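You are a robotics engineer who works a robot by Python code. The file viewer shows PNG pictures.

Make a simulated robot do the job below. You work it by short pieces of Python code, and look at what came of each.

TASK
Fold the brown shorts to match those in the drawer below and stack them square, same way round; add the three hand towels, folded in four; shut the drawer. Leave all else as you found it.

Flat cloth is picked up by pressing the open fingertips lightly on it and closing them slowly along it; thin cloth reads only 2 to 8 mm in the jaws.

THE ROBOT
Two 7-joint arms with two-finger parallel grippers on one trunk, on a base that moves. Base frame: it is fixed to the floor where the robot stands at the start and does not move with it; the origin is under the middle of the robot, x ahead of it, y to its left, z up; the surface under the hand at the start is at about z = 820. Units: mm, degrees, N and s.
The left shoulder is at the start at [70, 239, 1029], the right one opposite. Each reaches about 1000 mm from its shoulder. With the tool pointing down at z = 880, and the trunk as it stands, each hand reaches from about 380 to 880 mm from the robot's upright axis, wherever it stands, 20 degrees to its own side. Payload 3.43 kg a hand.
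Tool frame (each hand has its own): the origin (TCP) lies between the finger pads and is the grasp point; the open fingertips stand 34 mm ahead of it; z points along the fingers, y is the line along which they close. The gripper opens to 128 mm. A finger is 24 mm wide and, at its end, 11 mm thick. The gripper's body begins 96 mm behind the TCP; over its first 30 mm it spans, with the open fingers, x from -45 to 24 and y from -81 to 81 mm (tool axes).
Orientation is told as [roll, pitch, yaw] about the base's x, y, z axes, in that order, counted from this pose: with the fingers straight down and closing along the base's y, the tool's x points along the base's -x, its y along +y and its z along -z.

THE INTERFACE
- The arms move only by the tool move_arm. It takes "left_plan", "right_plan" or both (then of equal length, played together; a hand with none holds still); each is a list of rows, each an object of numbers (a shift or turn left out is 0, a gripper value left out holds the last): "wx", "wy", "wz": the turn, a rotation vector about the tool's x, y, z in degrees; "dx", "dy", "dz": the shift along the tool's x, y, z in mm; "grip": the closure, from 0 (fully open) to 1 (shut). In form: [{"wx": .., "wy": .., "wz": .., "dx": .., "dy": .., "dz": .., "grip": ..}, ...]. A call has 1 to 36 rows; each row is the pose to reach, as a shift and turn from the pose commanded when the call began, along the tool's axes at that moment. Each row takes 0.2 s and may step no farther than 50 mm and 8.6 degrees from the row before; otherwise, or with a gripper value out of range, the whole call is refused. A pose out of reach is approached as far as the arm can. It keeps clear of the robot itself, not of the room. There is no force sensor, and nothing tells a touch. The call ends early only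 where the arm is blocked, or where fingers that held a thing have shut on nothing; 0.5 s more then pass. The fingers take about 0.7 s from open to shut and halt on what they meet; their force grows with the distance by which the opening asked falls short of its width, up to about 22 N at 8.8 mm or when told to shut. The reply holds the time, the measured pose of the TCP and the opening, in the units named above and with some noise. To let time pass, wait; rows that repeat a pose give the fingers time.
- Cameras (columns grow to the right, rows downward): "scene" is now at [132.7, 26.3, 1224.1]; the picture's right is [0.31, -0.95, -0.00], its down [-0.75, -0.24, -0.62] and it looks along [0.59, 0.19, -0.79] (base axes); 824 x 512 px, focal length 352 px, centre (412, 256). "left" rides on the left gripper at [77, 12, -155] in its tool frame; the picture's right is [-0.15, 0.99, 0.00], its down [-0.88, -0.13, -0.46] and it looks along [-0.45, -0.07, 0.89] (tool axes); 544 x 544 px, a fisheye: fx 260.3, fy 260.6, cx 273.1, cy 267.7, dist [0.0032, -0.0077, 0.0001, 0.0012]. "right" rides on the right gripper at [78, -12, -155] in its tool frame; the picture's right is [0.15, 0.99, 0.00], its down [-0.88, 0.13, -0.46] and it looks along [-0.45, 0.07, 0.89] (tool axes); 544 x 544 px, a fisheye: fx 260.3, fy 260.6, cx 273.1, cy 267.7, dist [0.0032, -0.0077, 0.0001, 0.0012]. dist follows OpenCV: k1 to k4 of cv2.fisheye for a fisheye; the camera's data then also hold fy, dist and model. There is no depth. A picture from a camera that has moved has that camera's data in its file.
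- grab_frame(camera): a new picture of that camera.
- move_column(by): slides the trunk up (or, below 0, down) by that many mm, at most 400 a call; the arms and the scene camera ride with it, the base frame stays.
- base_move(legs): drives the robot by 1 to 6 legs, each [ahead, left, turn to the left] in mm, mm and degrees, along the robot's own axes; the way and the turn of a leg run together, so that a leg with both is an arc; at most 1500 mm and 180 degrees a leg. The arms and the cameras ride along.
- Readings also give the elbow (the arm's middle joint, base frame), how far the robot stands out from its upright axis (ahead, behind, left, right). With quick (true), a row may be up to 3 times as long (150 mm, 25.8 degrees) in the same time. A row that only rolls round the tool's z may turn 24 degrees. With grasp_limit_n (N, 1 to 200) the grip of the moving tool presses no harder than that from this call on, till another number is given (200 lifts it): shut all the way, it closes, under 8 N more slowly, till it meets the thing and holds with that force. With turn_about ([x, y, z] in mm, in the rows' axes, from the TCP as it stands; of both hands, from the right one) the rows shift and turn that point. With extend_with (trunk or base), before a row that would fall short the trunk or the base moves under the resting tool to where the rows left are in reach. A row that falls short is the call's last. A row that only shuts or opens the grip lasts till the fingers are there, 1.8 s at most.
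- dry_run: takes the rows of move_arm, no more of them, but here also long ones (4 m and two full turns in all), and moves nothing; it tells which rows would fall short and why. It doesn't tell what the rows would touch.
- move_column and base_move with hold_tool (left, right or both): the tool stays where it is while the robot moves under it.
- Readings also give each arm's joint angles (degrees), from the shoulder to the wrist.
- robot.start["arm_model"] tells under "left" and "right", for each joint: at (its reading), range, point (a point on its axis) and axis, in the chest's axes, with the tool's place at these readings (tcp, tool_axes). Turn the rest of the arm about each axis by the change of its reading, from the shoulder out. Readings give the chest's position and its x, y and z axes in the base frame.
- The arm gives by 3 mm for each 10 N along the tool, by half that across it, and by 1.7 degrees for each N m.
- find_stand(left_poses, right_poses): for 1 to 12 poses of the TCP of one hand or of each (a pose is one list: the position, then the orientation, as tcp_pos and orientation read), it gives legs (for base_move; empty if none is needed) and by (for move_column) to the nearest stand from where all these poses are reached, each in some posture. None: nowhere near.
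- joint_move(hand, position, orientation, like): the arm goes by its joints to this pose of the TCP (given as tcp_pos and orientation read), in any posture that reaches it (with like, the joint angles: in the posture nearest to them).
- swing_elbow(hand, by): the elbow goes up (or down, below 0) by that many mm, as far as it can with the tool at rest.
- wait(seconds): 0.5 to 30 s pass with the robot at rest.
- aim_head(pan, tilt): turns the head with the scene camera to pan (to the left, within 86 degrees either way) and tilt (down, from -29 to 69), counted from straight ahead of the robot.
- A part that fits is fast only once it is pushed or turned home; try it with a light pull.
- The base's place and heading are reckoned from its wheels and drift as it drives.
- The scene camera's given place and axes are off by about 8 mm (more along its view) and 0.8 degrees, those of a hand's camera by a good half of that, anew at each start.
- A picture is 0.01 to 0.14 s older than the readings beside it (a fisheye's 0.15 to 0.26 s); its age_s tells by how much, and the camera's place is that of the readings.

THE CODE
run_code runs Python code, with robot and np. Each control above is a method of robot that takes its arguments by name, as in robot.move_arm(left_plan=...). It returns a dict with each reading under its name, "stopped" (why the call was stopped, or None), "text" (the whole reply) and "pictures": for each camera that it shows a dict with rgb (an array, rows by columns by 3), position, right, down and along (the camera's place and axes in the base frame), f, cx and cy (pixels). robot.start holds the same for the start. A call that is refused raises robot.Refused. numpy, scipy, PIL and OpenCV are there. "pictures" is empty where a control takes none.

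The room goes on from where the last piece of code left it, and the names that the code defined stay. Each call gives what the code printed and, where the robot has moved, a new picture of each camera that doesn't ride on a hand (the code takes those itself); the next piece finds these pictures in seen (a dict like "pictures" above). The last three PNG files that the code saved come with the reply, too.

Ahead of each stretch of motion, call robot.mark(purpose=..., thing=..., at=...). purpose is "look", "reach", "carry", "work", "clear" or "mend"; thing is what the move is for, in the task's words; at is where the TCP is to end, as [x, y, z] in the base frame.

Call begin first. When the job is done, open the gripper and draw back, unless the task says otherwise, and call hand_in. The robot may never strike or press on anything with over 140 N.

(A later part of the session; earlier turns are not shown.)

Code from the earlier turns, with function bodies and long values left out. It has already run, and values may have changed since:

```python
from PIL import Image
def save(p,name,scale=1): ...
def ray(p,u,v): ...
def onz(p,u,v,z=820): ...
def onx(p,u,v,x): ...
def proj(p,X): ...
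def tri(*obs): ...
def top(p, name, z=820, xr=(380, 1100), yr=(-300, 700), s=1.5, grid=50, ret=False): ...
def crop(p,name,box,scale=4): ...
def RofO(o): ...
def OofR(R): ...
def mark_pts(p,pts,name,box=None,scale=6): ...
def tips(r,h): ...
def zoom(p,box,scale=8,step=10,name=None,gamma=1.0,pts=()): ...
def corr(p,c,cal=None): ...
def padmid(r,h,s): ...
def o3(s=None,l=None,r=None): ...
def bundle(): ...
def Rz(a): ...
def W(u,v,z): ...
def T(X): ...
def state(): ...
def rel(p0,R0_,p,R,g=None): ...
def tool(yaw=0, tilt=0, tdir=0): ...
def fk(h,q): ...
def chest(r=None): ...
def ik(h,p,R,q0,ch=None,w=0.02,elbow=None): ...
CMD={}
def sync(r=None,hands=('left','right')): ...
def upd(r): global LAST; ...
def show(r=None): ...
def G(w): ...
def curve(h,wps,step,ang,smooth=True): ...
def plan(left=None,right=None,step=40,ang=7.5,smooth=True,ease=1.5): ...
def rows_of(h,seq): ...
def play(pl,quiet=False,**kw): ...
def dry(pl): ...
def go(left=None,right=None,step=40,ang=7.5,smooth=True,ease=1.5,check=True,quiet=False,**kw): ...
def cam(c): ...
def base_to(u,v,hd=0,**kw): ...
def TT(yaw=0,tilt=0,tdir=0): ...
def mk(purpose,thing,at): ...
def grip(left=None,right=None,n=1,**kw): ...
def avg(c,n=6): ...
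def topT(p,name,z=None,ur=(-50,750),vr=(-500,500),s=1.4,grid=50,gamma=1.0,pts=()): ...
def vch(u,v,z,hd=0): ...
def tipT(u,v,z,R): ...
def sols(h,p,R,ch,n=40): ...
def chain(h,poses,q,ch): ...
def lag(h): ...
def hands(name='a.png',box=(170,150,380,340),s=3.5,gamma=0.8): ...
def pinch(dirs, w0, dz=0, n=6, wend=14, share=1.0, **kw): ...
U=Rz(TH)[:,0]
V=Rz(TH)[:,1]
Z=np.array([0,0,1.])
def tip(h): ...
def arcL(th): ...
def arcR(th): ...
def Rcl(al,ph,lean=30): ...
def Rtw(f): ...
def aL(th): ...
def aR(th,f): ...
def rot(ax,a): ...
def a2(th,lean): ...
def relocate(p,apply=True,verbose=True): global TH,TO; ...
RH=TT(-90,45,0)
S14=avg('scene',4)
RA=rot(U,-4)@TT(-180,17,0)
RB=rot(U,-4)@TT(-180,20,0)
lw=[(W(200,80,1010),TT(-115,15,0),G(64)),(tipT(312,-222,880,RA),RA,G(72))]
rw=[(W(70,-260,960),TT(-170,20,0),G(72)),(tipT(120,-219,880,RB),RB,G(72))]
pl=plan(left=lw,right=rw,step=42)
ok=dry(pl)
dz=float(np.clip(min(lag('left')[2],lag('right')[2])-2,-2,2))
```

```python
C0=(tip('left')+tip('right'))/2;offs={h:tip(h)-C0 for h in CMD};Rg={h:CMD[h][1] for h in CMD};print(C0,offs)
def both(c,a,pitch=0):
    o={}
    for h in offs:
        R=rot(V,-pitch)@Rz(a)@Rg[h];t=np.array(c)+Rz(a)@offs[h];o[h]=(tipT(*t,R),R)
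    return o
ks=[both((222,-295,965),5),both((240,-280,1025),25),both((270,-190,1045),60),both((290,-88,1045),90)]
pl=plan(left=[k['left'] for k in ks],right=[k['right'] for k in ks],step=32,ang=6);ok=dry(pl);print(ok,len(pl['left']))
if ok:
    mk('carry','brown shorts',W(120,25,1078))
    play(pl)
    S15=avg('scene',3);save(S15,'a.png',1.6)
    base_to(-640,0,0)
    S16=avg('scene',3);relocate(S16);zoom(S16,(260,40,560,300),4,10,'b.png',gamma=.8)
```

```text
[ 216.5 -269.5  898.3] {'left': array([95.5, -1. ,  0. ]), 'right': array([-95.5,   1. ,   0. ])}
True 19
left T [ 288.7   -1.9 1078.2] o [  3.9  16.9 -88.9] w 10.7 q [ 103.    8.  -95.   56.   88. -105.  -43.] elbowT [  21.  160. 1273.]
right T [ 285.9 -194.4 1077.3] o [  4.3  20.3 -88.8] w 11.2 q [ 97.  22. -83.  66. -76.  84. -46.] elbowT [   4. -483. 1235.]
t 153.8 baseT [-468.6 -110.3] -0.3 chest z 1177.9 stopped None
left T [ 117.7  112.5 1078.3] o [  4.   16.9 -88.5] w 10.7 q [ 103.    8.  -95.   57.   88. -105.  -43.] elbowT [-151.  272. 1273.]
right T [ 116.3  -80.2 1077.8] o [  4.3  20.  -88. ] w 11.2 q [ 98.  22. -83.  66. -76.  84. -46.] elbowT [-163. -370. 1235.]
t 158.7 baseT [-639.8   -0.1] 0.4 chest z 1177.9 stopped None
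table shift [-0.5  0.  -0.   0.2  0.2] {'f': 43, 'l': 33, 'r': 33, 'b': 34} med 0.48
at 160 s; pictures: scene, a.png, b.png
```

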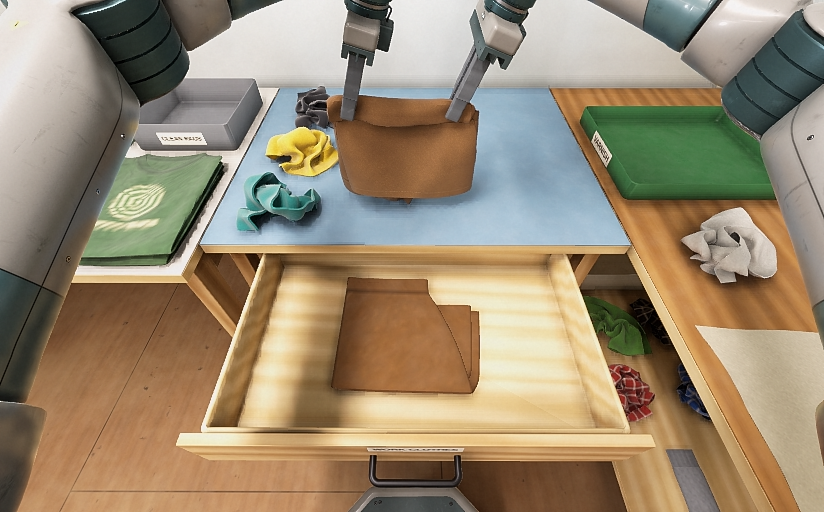

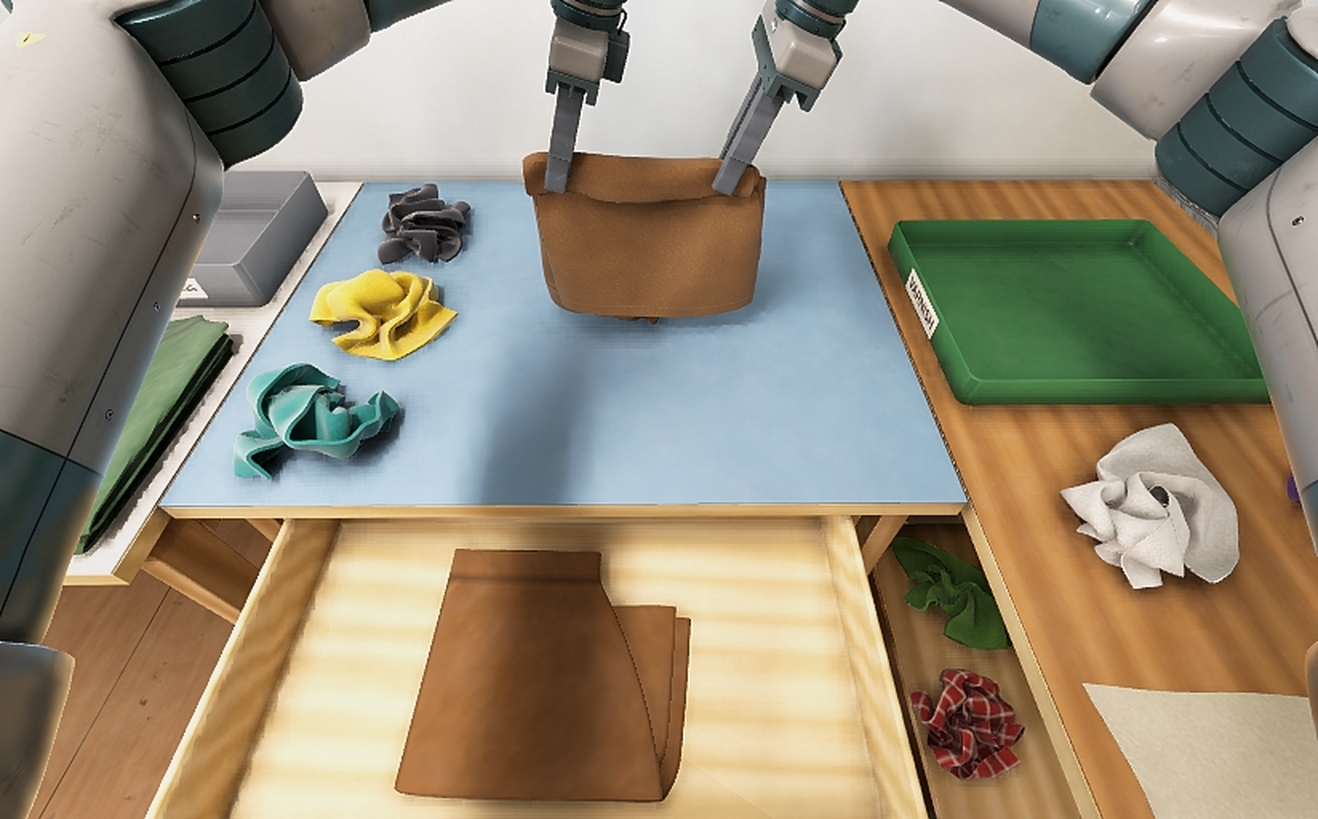

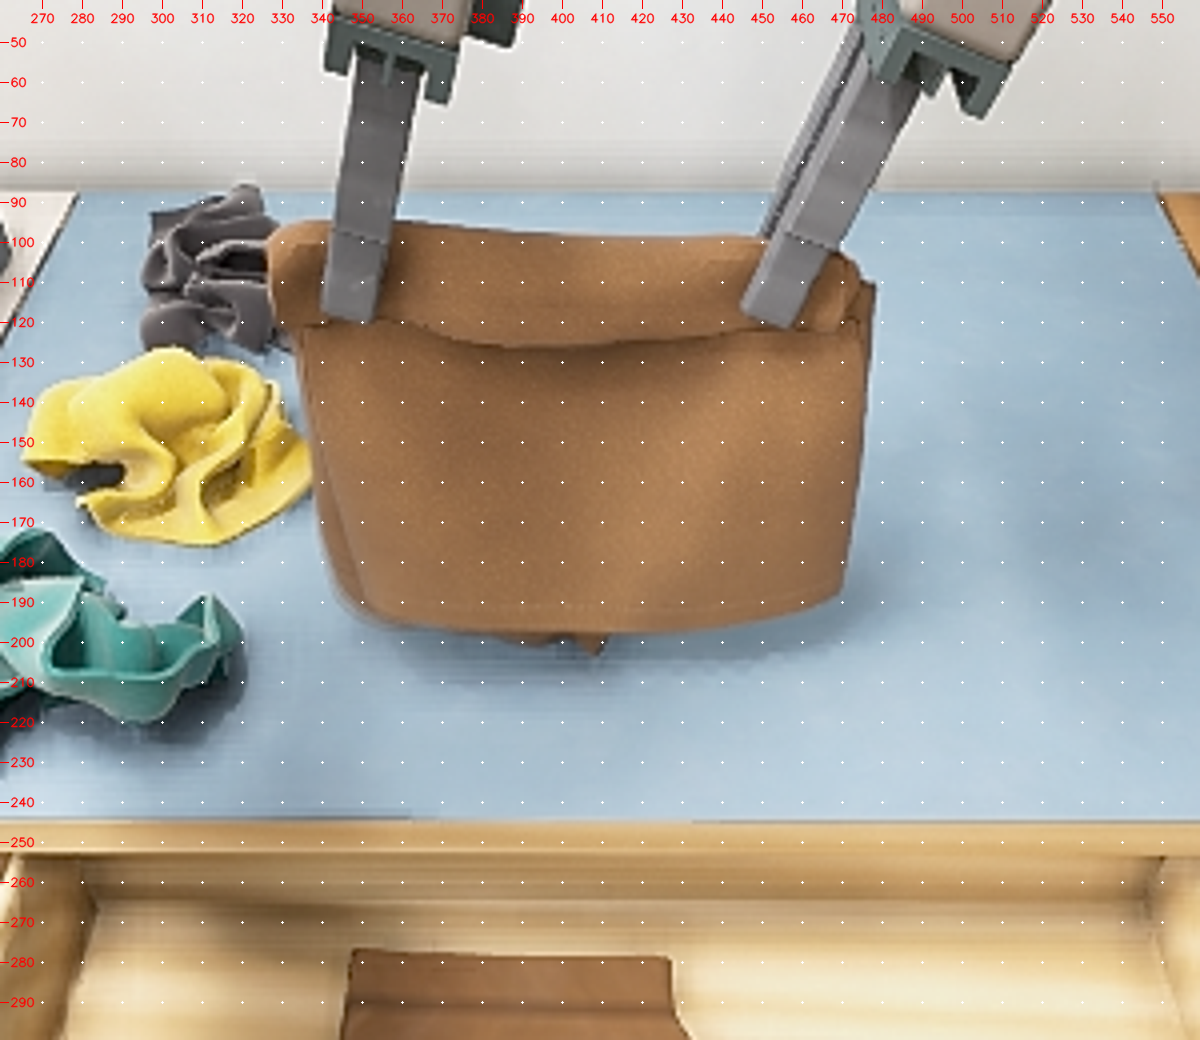

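```python
show();print(tip('left'),tip('right'))
REFP=S16
def both2(u,z,v=26.5):
    o={}
    for h in offs:
        R=Rz(90)@Rg[h];t=np.array([u,v,z])+Rz(90)@offs[h];o[h]=(tipT(*t,R),R)
    return o
ks=[both2(70,990),both2(5,915),both2(-62,848),both2(-130,783),both2(-180,742)]
pl=plan(left=[k['left'] for k in ks],right=[k['right'] for k in ks],step=22,ang=6);ok=dry(pl);print(ok,len(pl['left']))
if ok:
    mk('carry','brown shorts',W(-196,26,760))
    play(pl)
    S17=avg('scene',3);zoom(S17,(270,200,560,440),4.3,10,'a.png',gamma=.8);hands('b.png',(60,40,490,400),1.8)
```

```text
left T [ 118.2  112.5 1078.3] o [  4.   16.9 -88.4] w 10.7 q [ 103.    8.  -95.   57.   88. -105.  -43.] elbowT [-150.  272. 1273.]
right T [ 116.9  -80.2 1077.8] o [  4.3  20.  -87.9] w 11.2 q [ 98.  22. -83.  66. -76.  84. -46.] elbowT [-162. -370. 1235.]
t 158.7 baseT [-639.2   -0.4] 0.5 chest z 1177.9 stopped None
[ 120.3  122.5 1045.8] [ 119.   -68.5 1045.9]
True 21
left T [-181.   111.8  773.7] o [  4.2  17.1 -88.6] w 10.7 q [  78.   21. -107.  118.   69.  -95.   12.] elbowT [-169.  369. 1086.]
right T [-183.3  -80.3  773.7] o [  4.5  20.  -88.3] w 11.2 q [  70.   41.  -98.  126. -119.   62.   -1.] elbowT [-243. -491. 1055.]
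t 167.4 baseT [-639.2   -0.4] 0.5 chest z 1177.7 stopped None
at 168 s; pictures: scene, a.png, b.png
```

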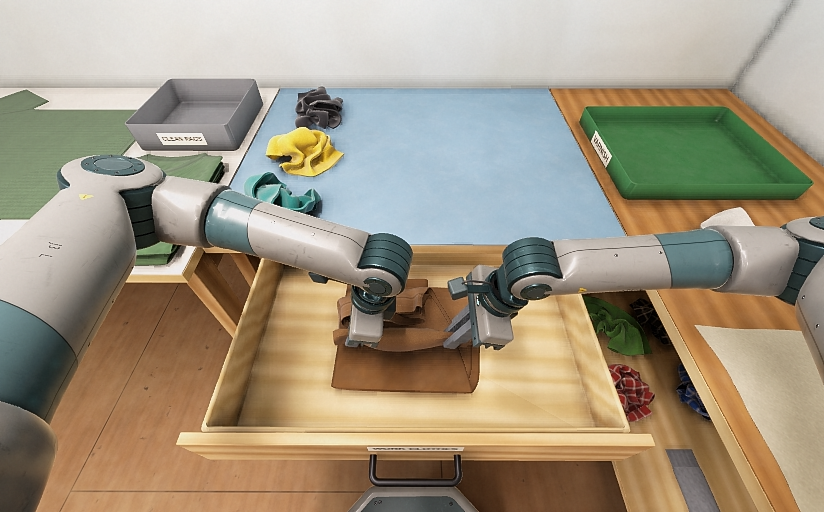

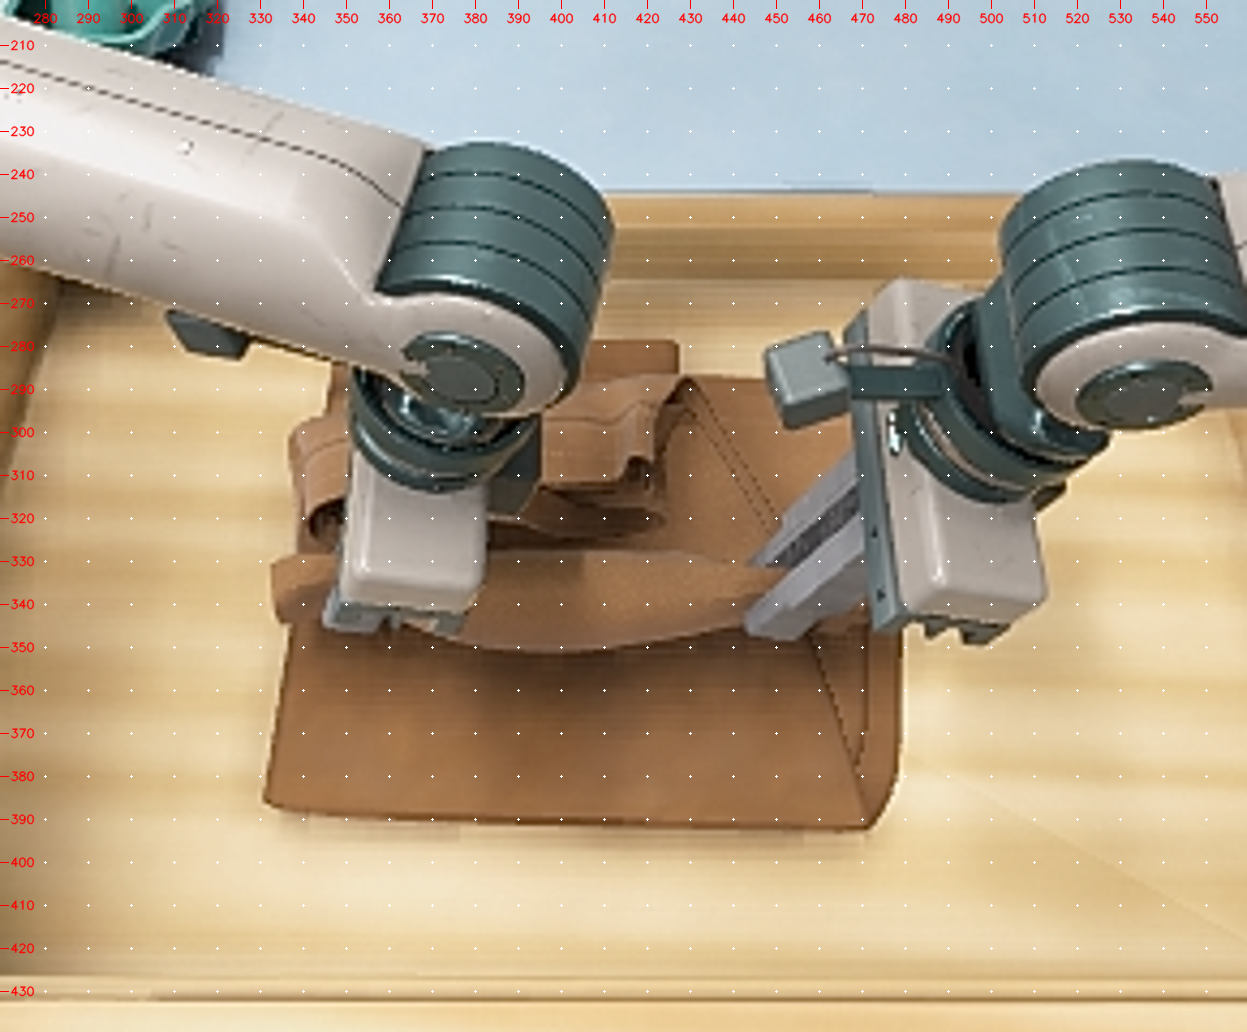

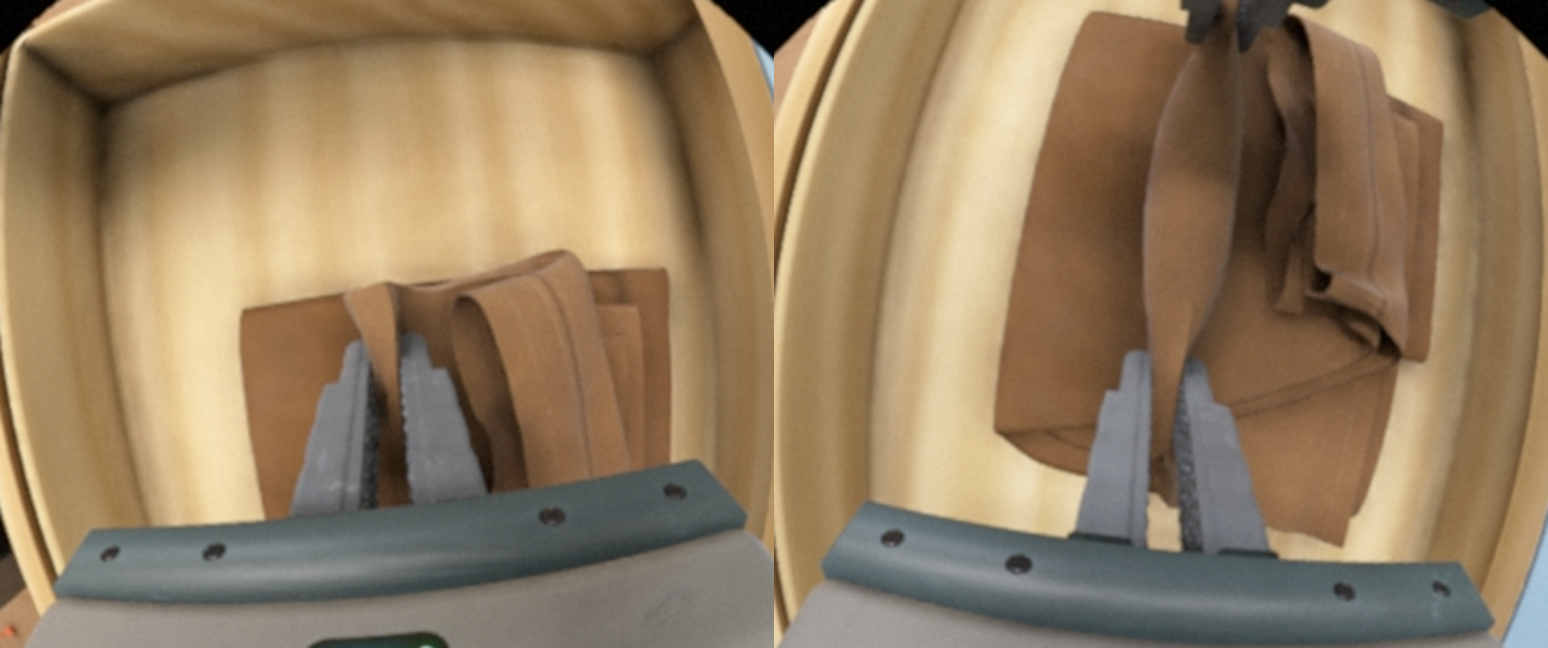

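```python
Lc=avg('left',3);Rc=avg('right',3)
print('hem (scene)',[T(onz(S17,440,287.5,z)) for z in(695,705)])
print('hem corner (right cam)',[T(onz(Rc,377,343,z)) for z in(690,700)])
print('hem left (left cam)',[T(onz(Lc,414,210,z)) for z in(695,705)])
print('ref waist left',tri((Lc,430,189.5),(REFP,347,277))[0],T(tri((Lc,430,189.5),(REFP,347,277))[0]))
print('ref front left',T(tri((Lc,195,211),(REFP,331,386))[0]))
zoom(Lc,(170,140,470,340),4.5,20,'a.png',gamma=.75);zoom(Rc,(170,20,470,360),3.6,20,'b.png',gamma=.75)
zoom(S15,(300,70,500,220),6,10,'c.png',gamma=.8)
```

```text
hem (scene) [array([-25.2, -62.9, 695. ]), array([-32.2, -62. , 705. ])]
hem corner (right cam) [array([ -34., -165.,  690.]), array([ -40.9, -160.8,  700. ])]
hem left (left cam) [array([-25.3, 135.1, 695. ]), array([-31.7, 135.1, 705. ])]
ref waist left [519.2 316.9 704.2] [ -3.8 156.2 704.2]
ref front left [-253.3  159.4  691.2]
at 168 s; pictures: a.png, b.png, c.png
```

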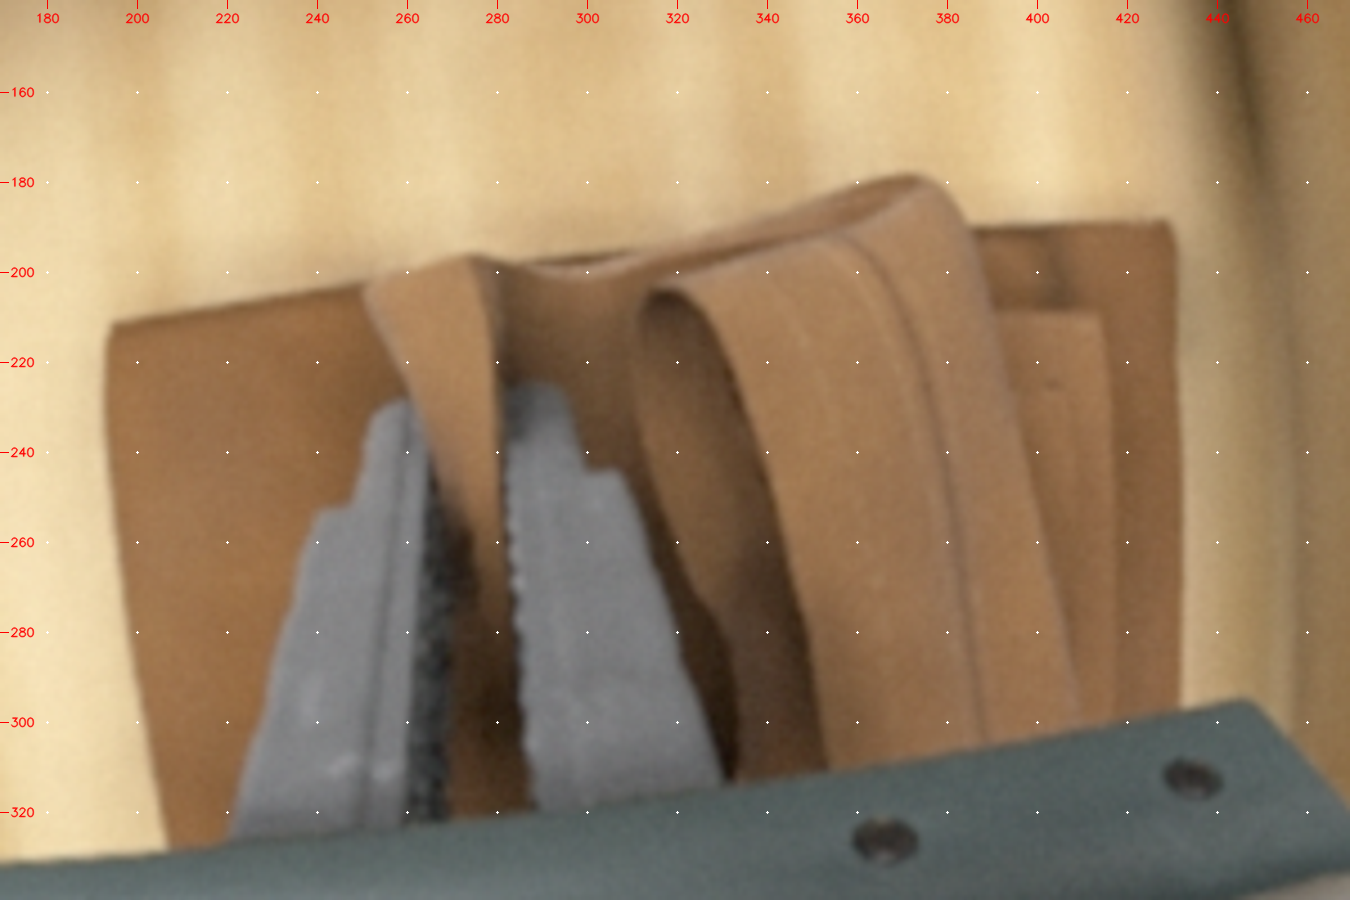

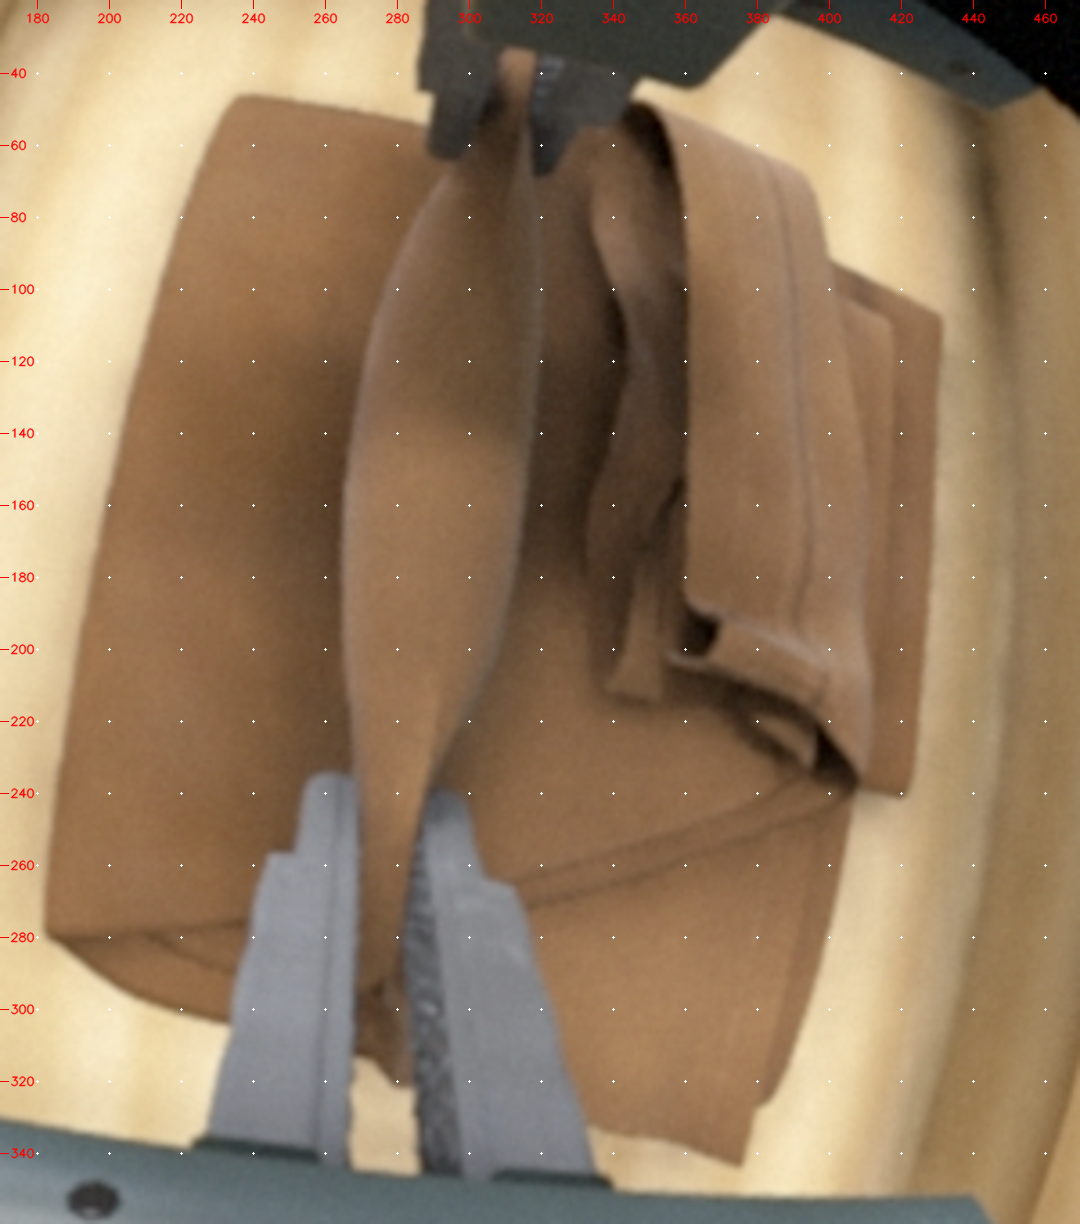

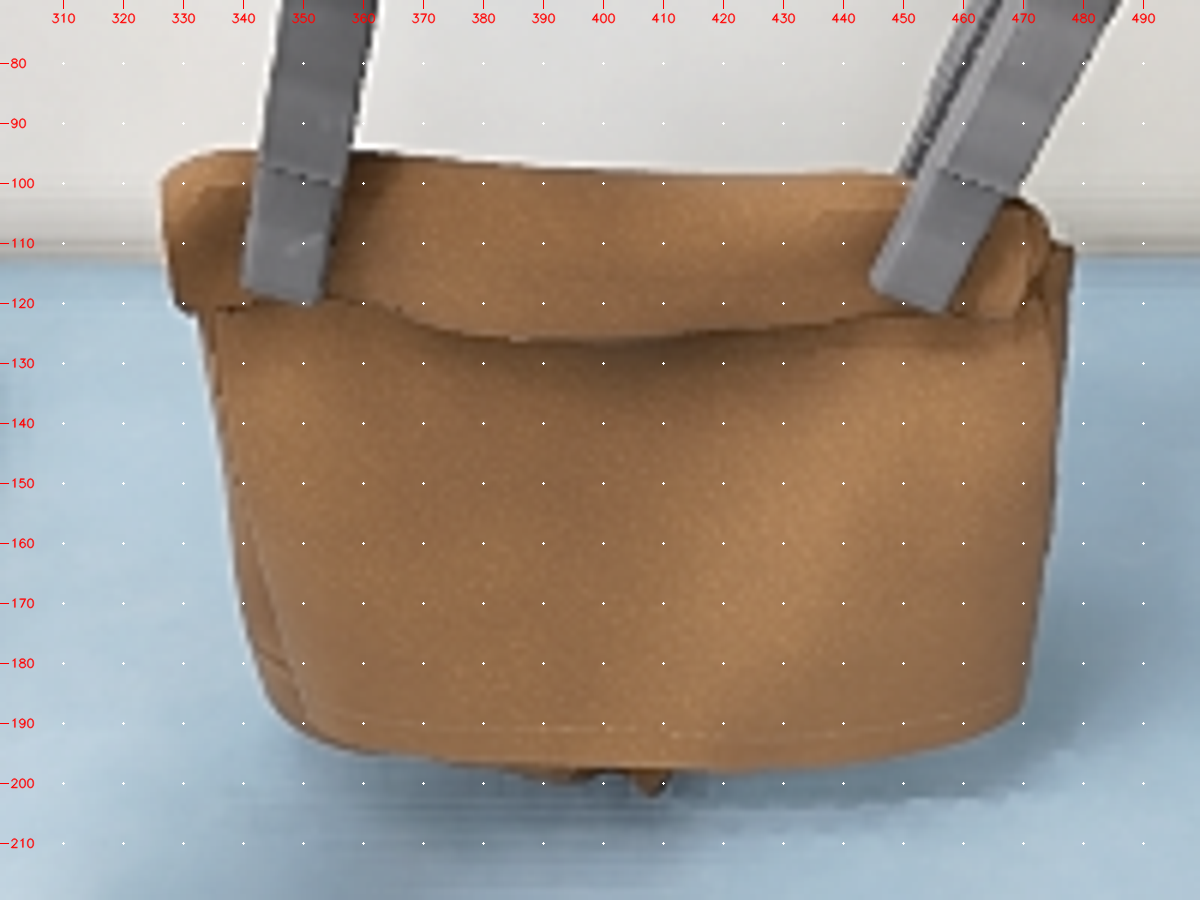

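```python
ks=[both2(-150,790),both2(-120,828),both2(-92,852)]
mk('mend','brown shorts',W(-92,26,885))
go(left=[k['left'] for k in ks],right=[k['right'] for k in ks],step=25)
hands('b.png',(60,40,490,400),1.8)
```

```text
left T [-93.1 111.5 883.9] o [  4.2  17.  -88.6] w 10.7 q [  89.   22. -100.  109.   81.  -98.   -2.] elbowT [-160.  373. 1168.]
right T [-95.3 -80.3 883.8] o [  4.4  20.  -88.4] w 11.2 q [ 82.  39. -92. 117. -98.  66. -13.] elbowT [-217. -482. 1131.]
t 170.3 baseT [-639.2   -0.4] 0.5 chest z 1177.6 stopped None
at 170 s; pictures: scene, b.png
```

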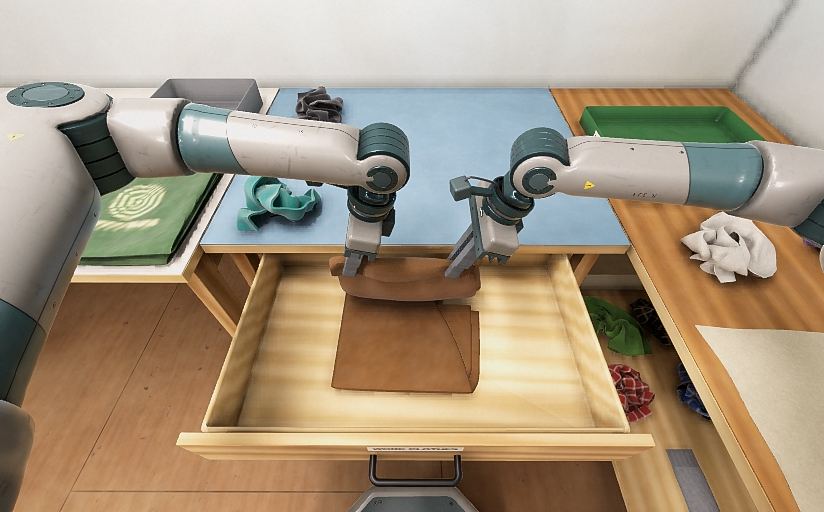

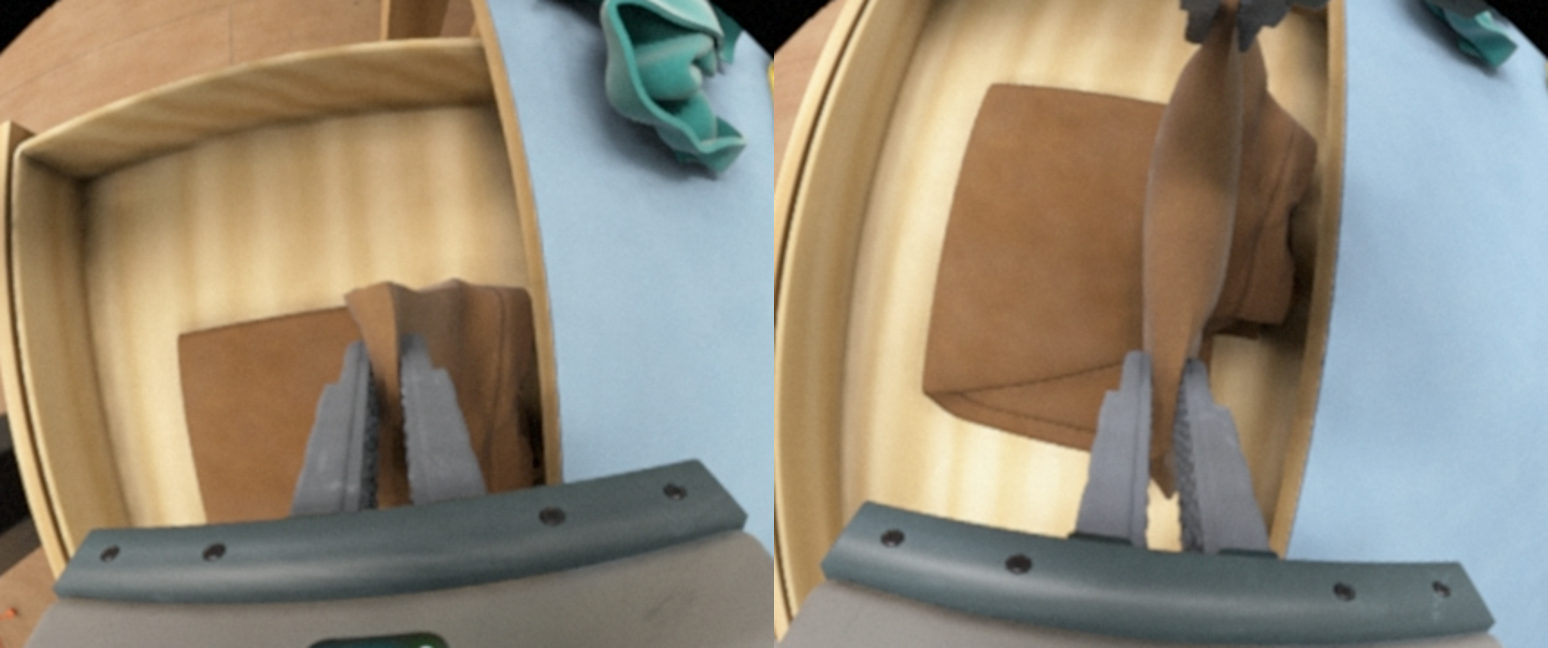

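```python
ks=[both2(-140,826),both2(-185,778),both2(-210,730)]
mk('carry','brown shorts',W(-210,26,762))
go(left=[k['left'] for k in ks],right=[k['right'] for k in ks],step=22)
S17=avg('scene',3);zoom(S17,(270,220,560,440),4.3,10,'a.png',gamma=.8);hands('b.png',(100,20,500,400),1.9)
```

```text
left T [-210.9  112.   762. ] o [  4.2  17.  -88.6] w 10.7 q [  77.   21. -109.  122.   68.  -95.   17.] elbowT [-170.  365. 1076.]
right T [-212.3  -81.   761.5] o [  4.5  20.  -88.3] w 11.4 q [  68.   41. -100.  130. -124.   63.    3.] elbowT [-249. -494. 1044.]
t 173.0 baseT [-639.2   -0.4] 0.5 chest z 1177.8 stopped None
at 173 s; pictures: scene, a.png, b.png
```

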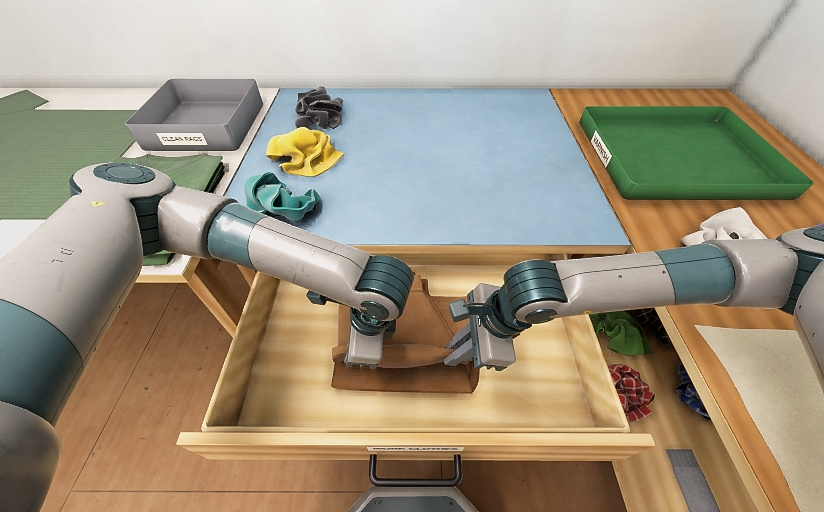

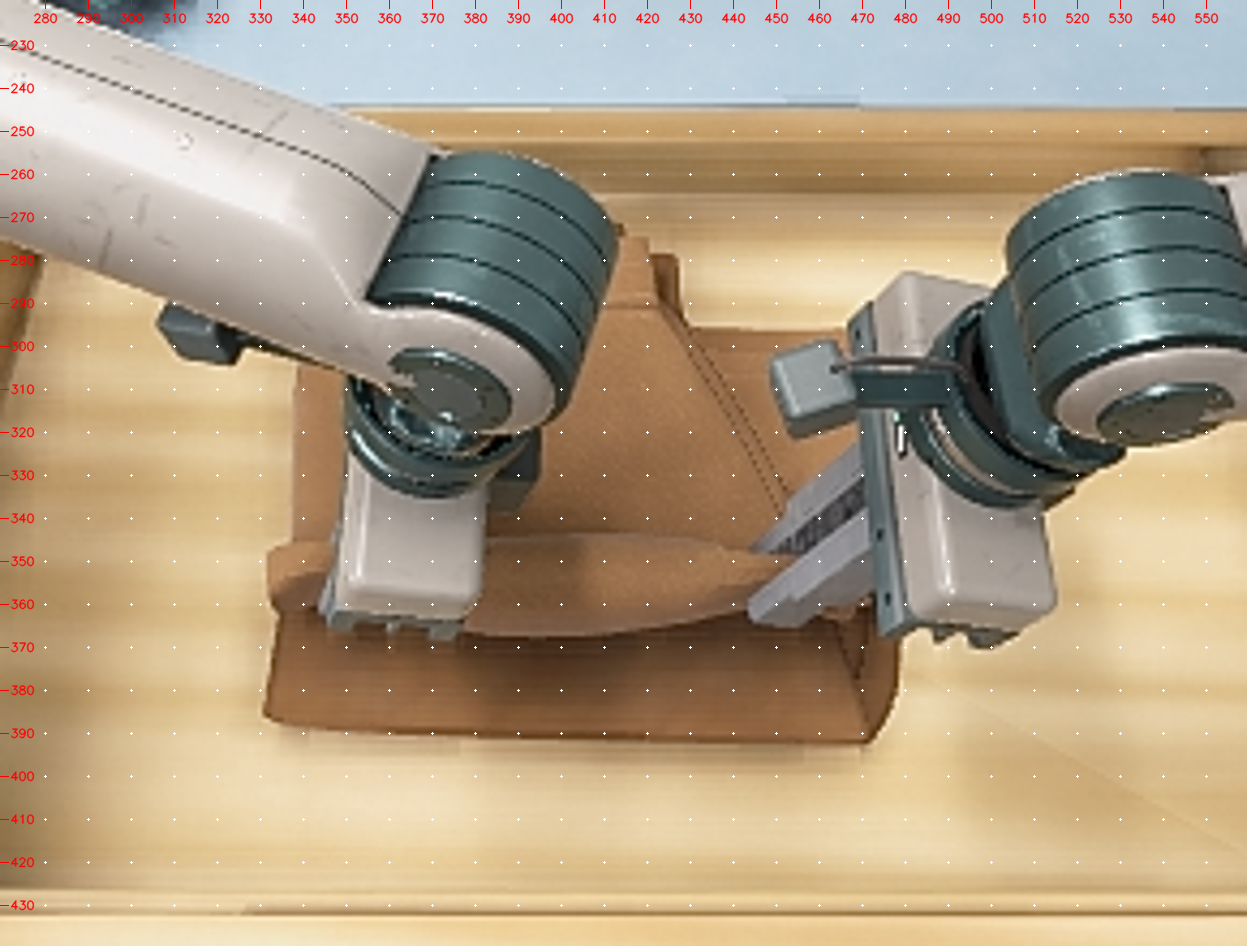

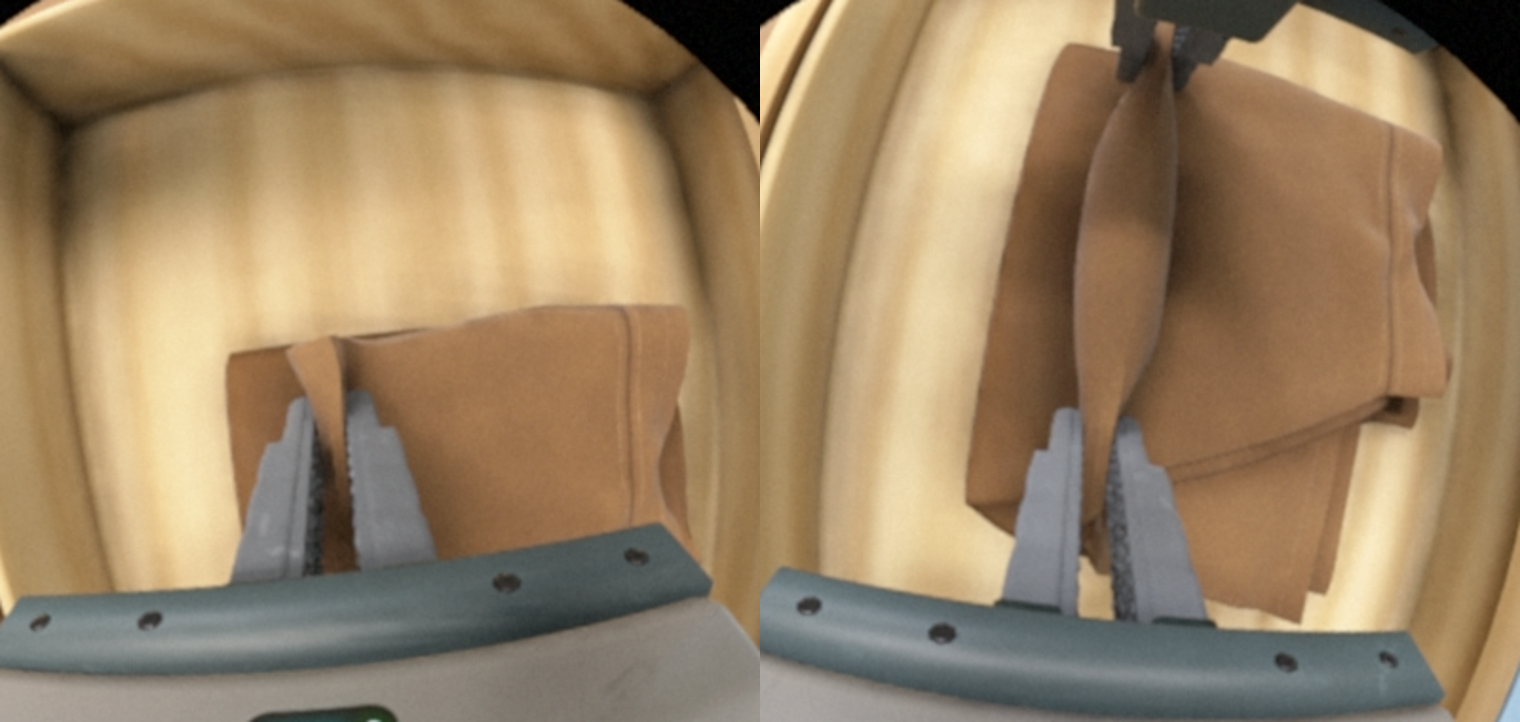

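```python
mk('clear','brown shorts',W(-230,26,860))
ks=[both2(-211,723),both2(-230,724),both2(-238,770),both2(-235,815)];gs=[1.0,G(56),G(64),G(64)]
go(left=[(*k['left'],g) for k,g in zip(ks,gs)],right=[(*k['right'],g) for k,g in zip(ks,gs)],step=22)
S17=avg('scene',3);zoom(S17,(270,220,560,440),4.3,10,'a.png',gamma=.8);hands('b.png',(100,20,500,400),1.9)
```

```text
left T [-236.7  111.2  846.8] o [  4.2  17.1 -88.7] w 64.5 q [  86.   20. -106.  131.   78.  -97.   24.] elbowT [-157.  358. 1143.]
right T [-237.8  -81.2  845.8] o [  4.4  20.  -88.4] w 63.7 q [  75.   42.  -96.  139. -117.   69.    9.] elbowT [-238. -499. 1090.]
t 175.3 baseT [-639.2   -0.4] 0.5 chest z 1181.2 stopped None
at 175 s; pictures: scene, a.png, b.png
```

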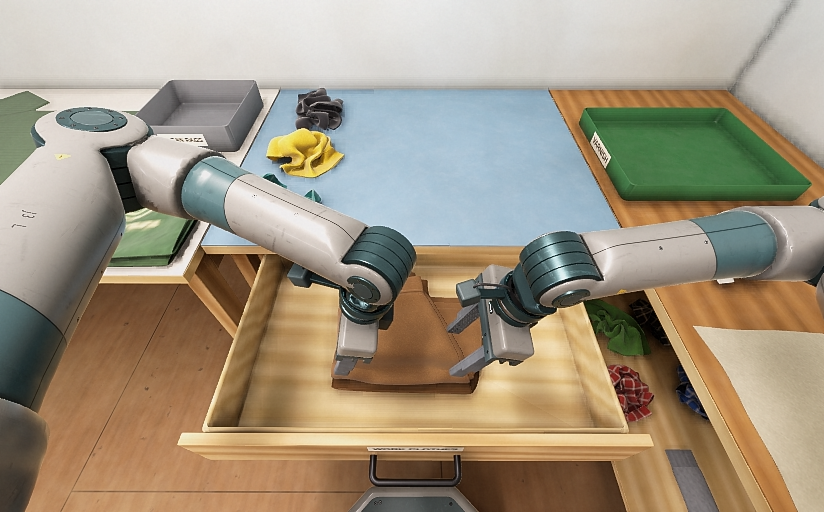

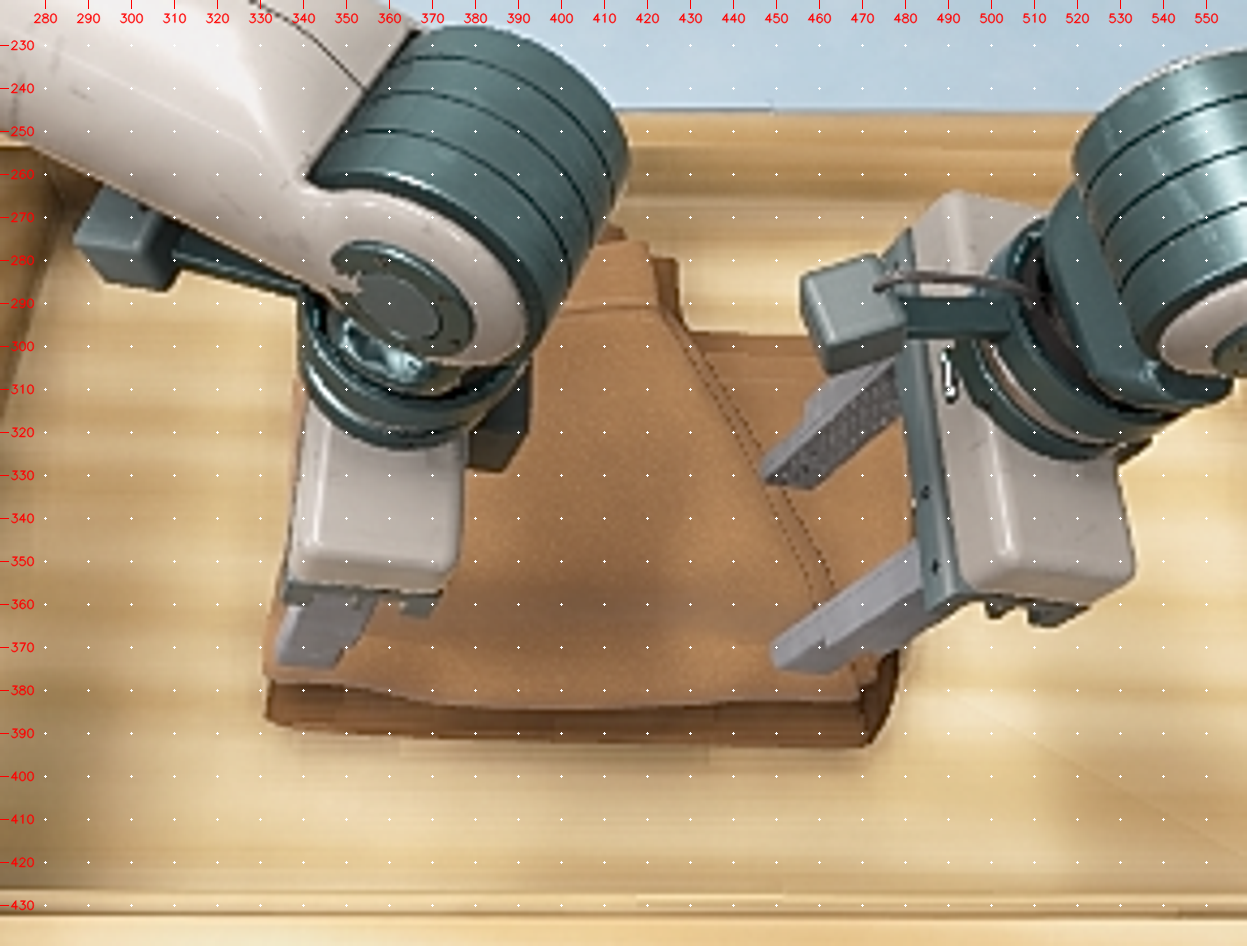

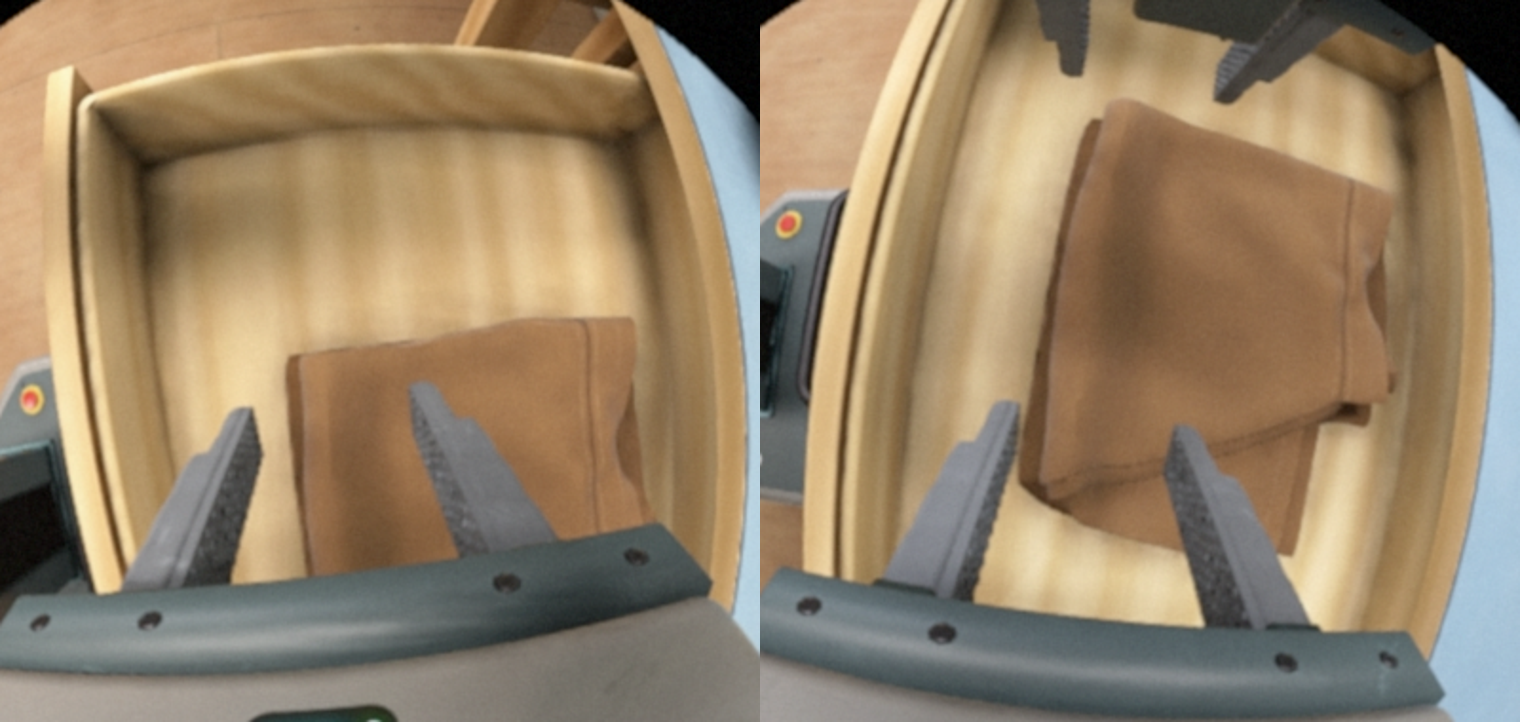

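```python
Lc=avg('left',3);Rc=avg('right',3)
for n,o in[('fold left',[(Lc,258,208.4),(Rc,285,72.6),(S17,331,376)]),('ref left',[(Lc,251.5,207),(Rc,275,84),(S17,331.3,387)]),('waist left',[(Lc,433,187),(Rc,431,121)]),('waistband seam left',[(Lc,407,188),(Rc,411.5,114)]),('waist right top',[(Rc,429,231),(S17,420,275.5)]),('fold right',[(Rc,247,273),(S17,468,382)])]:
    Y,e=tri(*o);print(n,T(Y),e)
zoom(Rc,(220,50,460,330),4,20,'a.png',gamma=.8)
```

```text
fold left [-245.   154.8  724.1] [2.3, 3.1, 0.8]
ref left [-253.1  159.9  684.8] [3.2, 3.0, 0.6]
waist left [ -6.4 164.2 712. ] [1.4, 1.4]
waistband seam left [-44.7 164.  706. ] [3.7, 3.7]
waist right top [ -9.4 -16.  724.1] [0.0, 0.0]
fold right [-250.2 -106.5  706.2] [1.0, 1.0]
at 175 s; pictures: a.png
```

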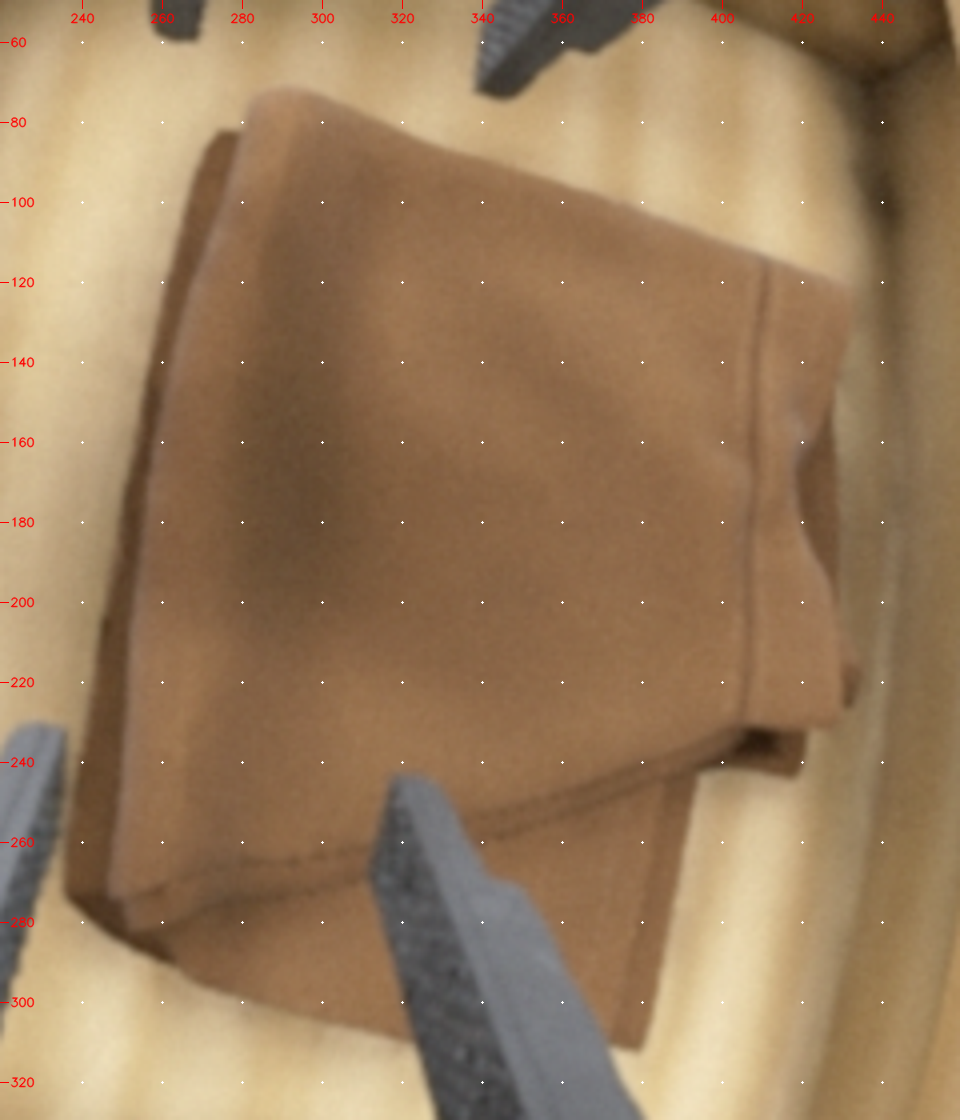

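```python
mk('work','brown shorts',W(-230,26,738))
ks=[both2(-229,745,30),both2(-231,705,30)];gs=[G(14),G(14)]
go(left=[(*k['left'],g) for k,g in zip(ks,gs)],right=[(*k['right'],g) for k,g in zip(ks,gs)],step=28,quiet=True);print(lag('left'),lag('right'))
mk('clear','brown shorts',W(-60,300,1000))
k=both2(-225,790,30)
go(left=[(*k['left'],G(20)),(W(-150,230,940),TT(-70,10,20),G(44)),(W(-70,330,1010),TT(-45,5,0),G(60))],right=[(*k['right'],G(20)),(W(-150,-190,940),TT(-110,12,40),G(44)),(W(-70,-300,1010),TT(-135,5,0),G(60))],step=44)
S18=avg('scene',4);topT(S18,'a.png',z=705,ur=(-400,200),vr=(-400,400),s=1.5)
```

```text
[-0.1 -1.3  3.3] [ 0.2 -0.1  3.6]
left T [ -70.5  329.7 1009.4] o [  3.5  -3.6 -45.3] w 61.1 q [ 99.  58. -91. 112.  93. -91.  10.] elbowT [-315.  585. 1220.]
right T [ -69.9 -299.8 1009.3] o [   3.6    3.6 -134.7] w 58.2 q [ 96.  55. -87. 114. -88.  93.  14.] elbowT [-296. -570. 1211.]
t 181.5 baseT [-639.2   -0.4] 0.5 chest z 1180.8 stopped None
at 181 s; pictures: scene, a.png
```

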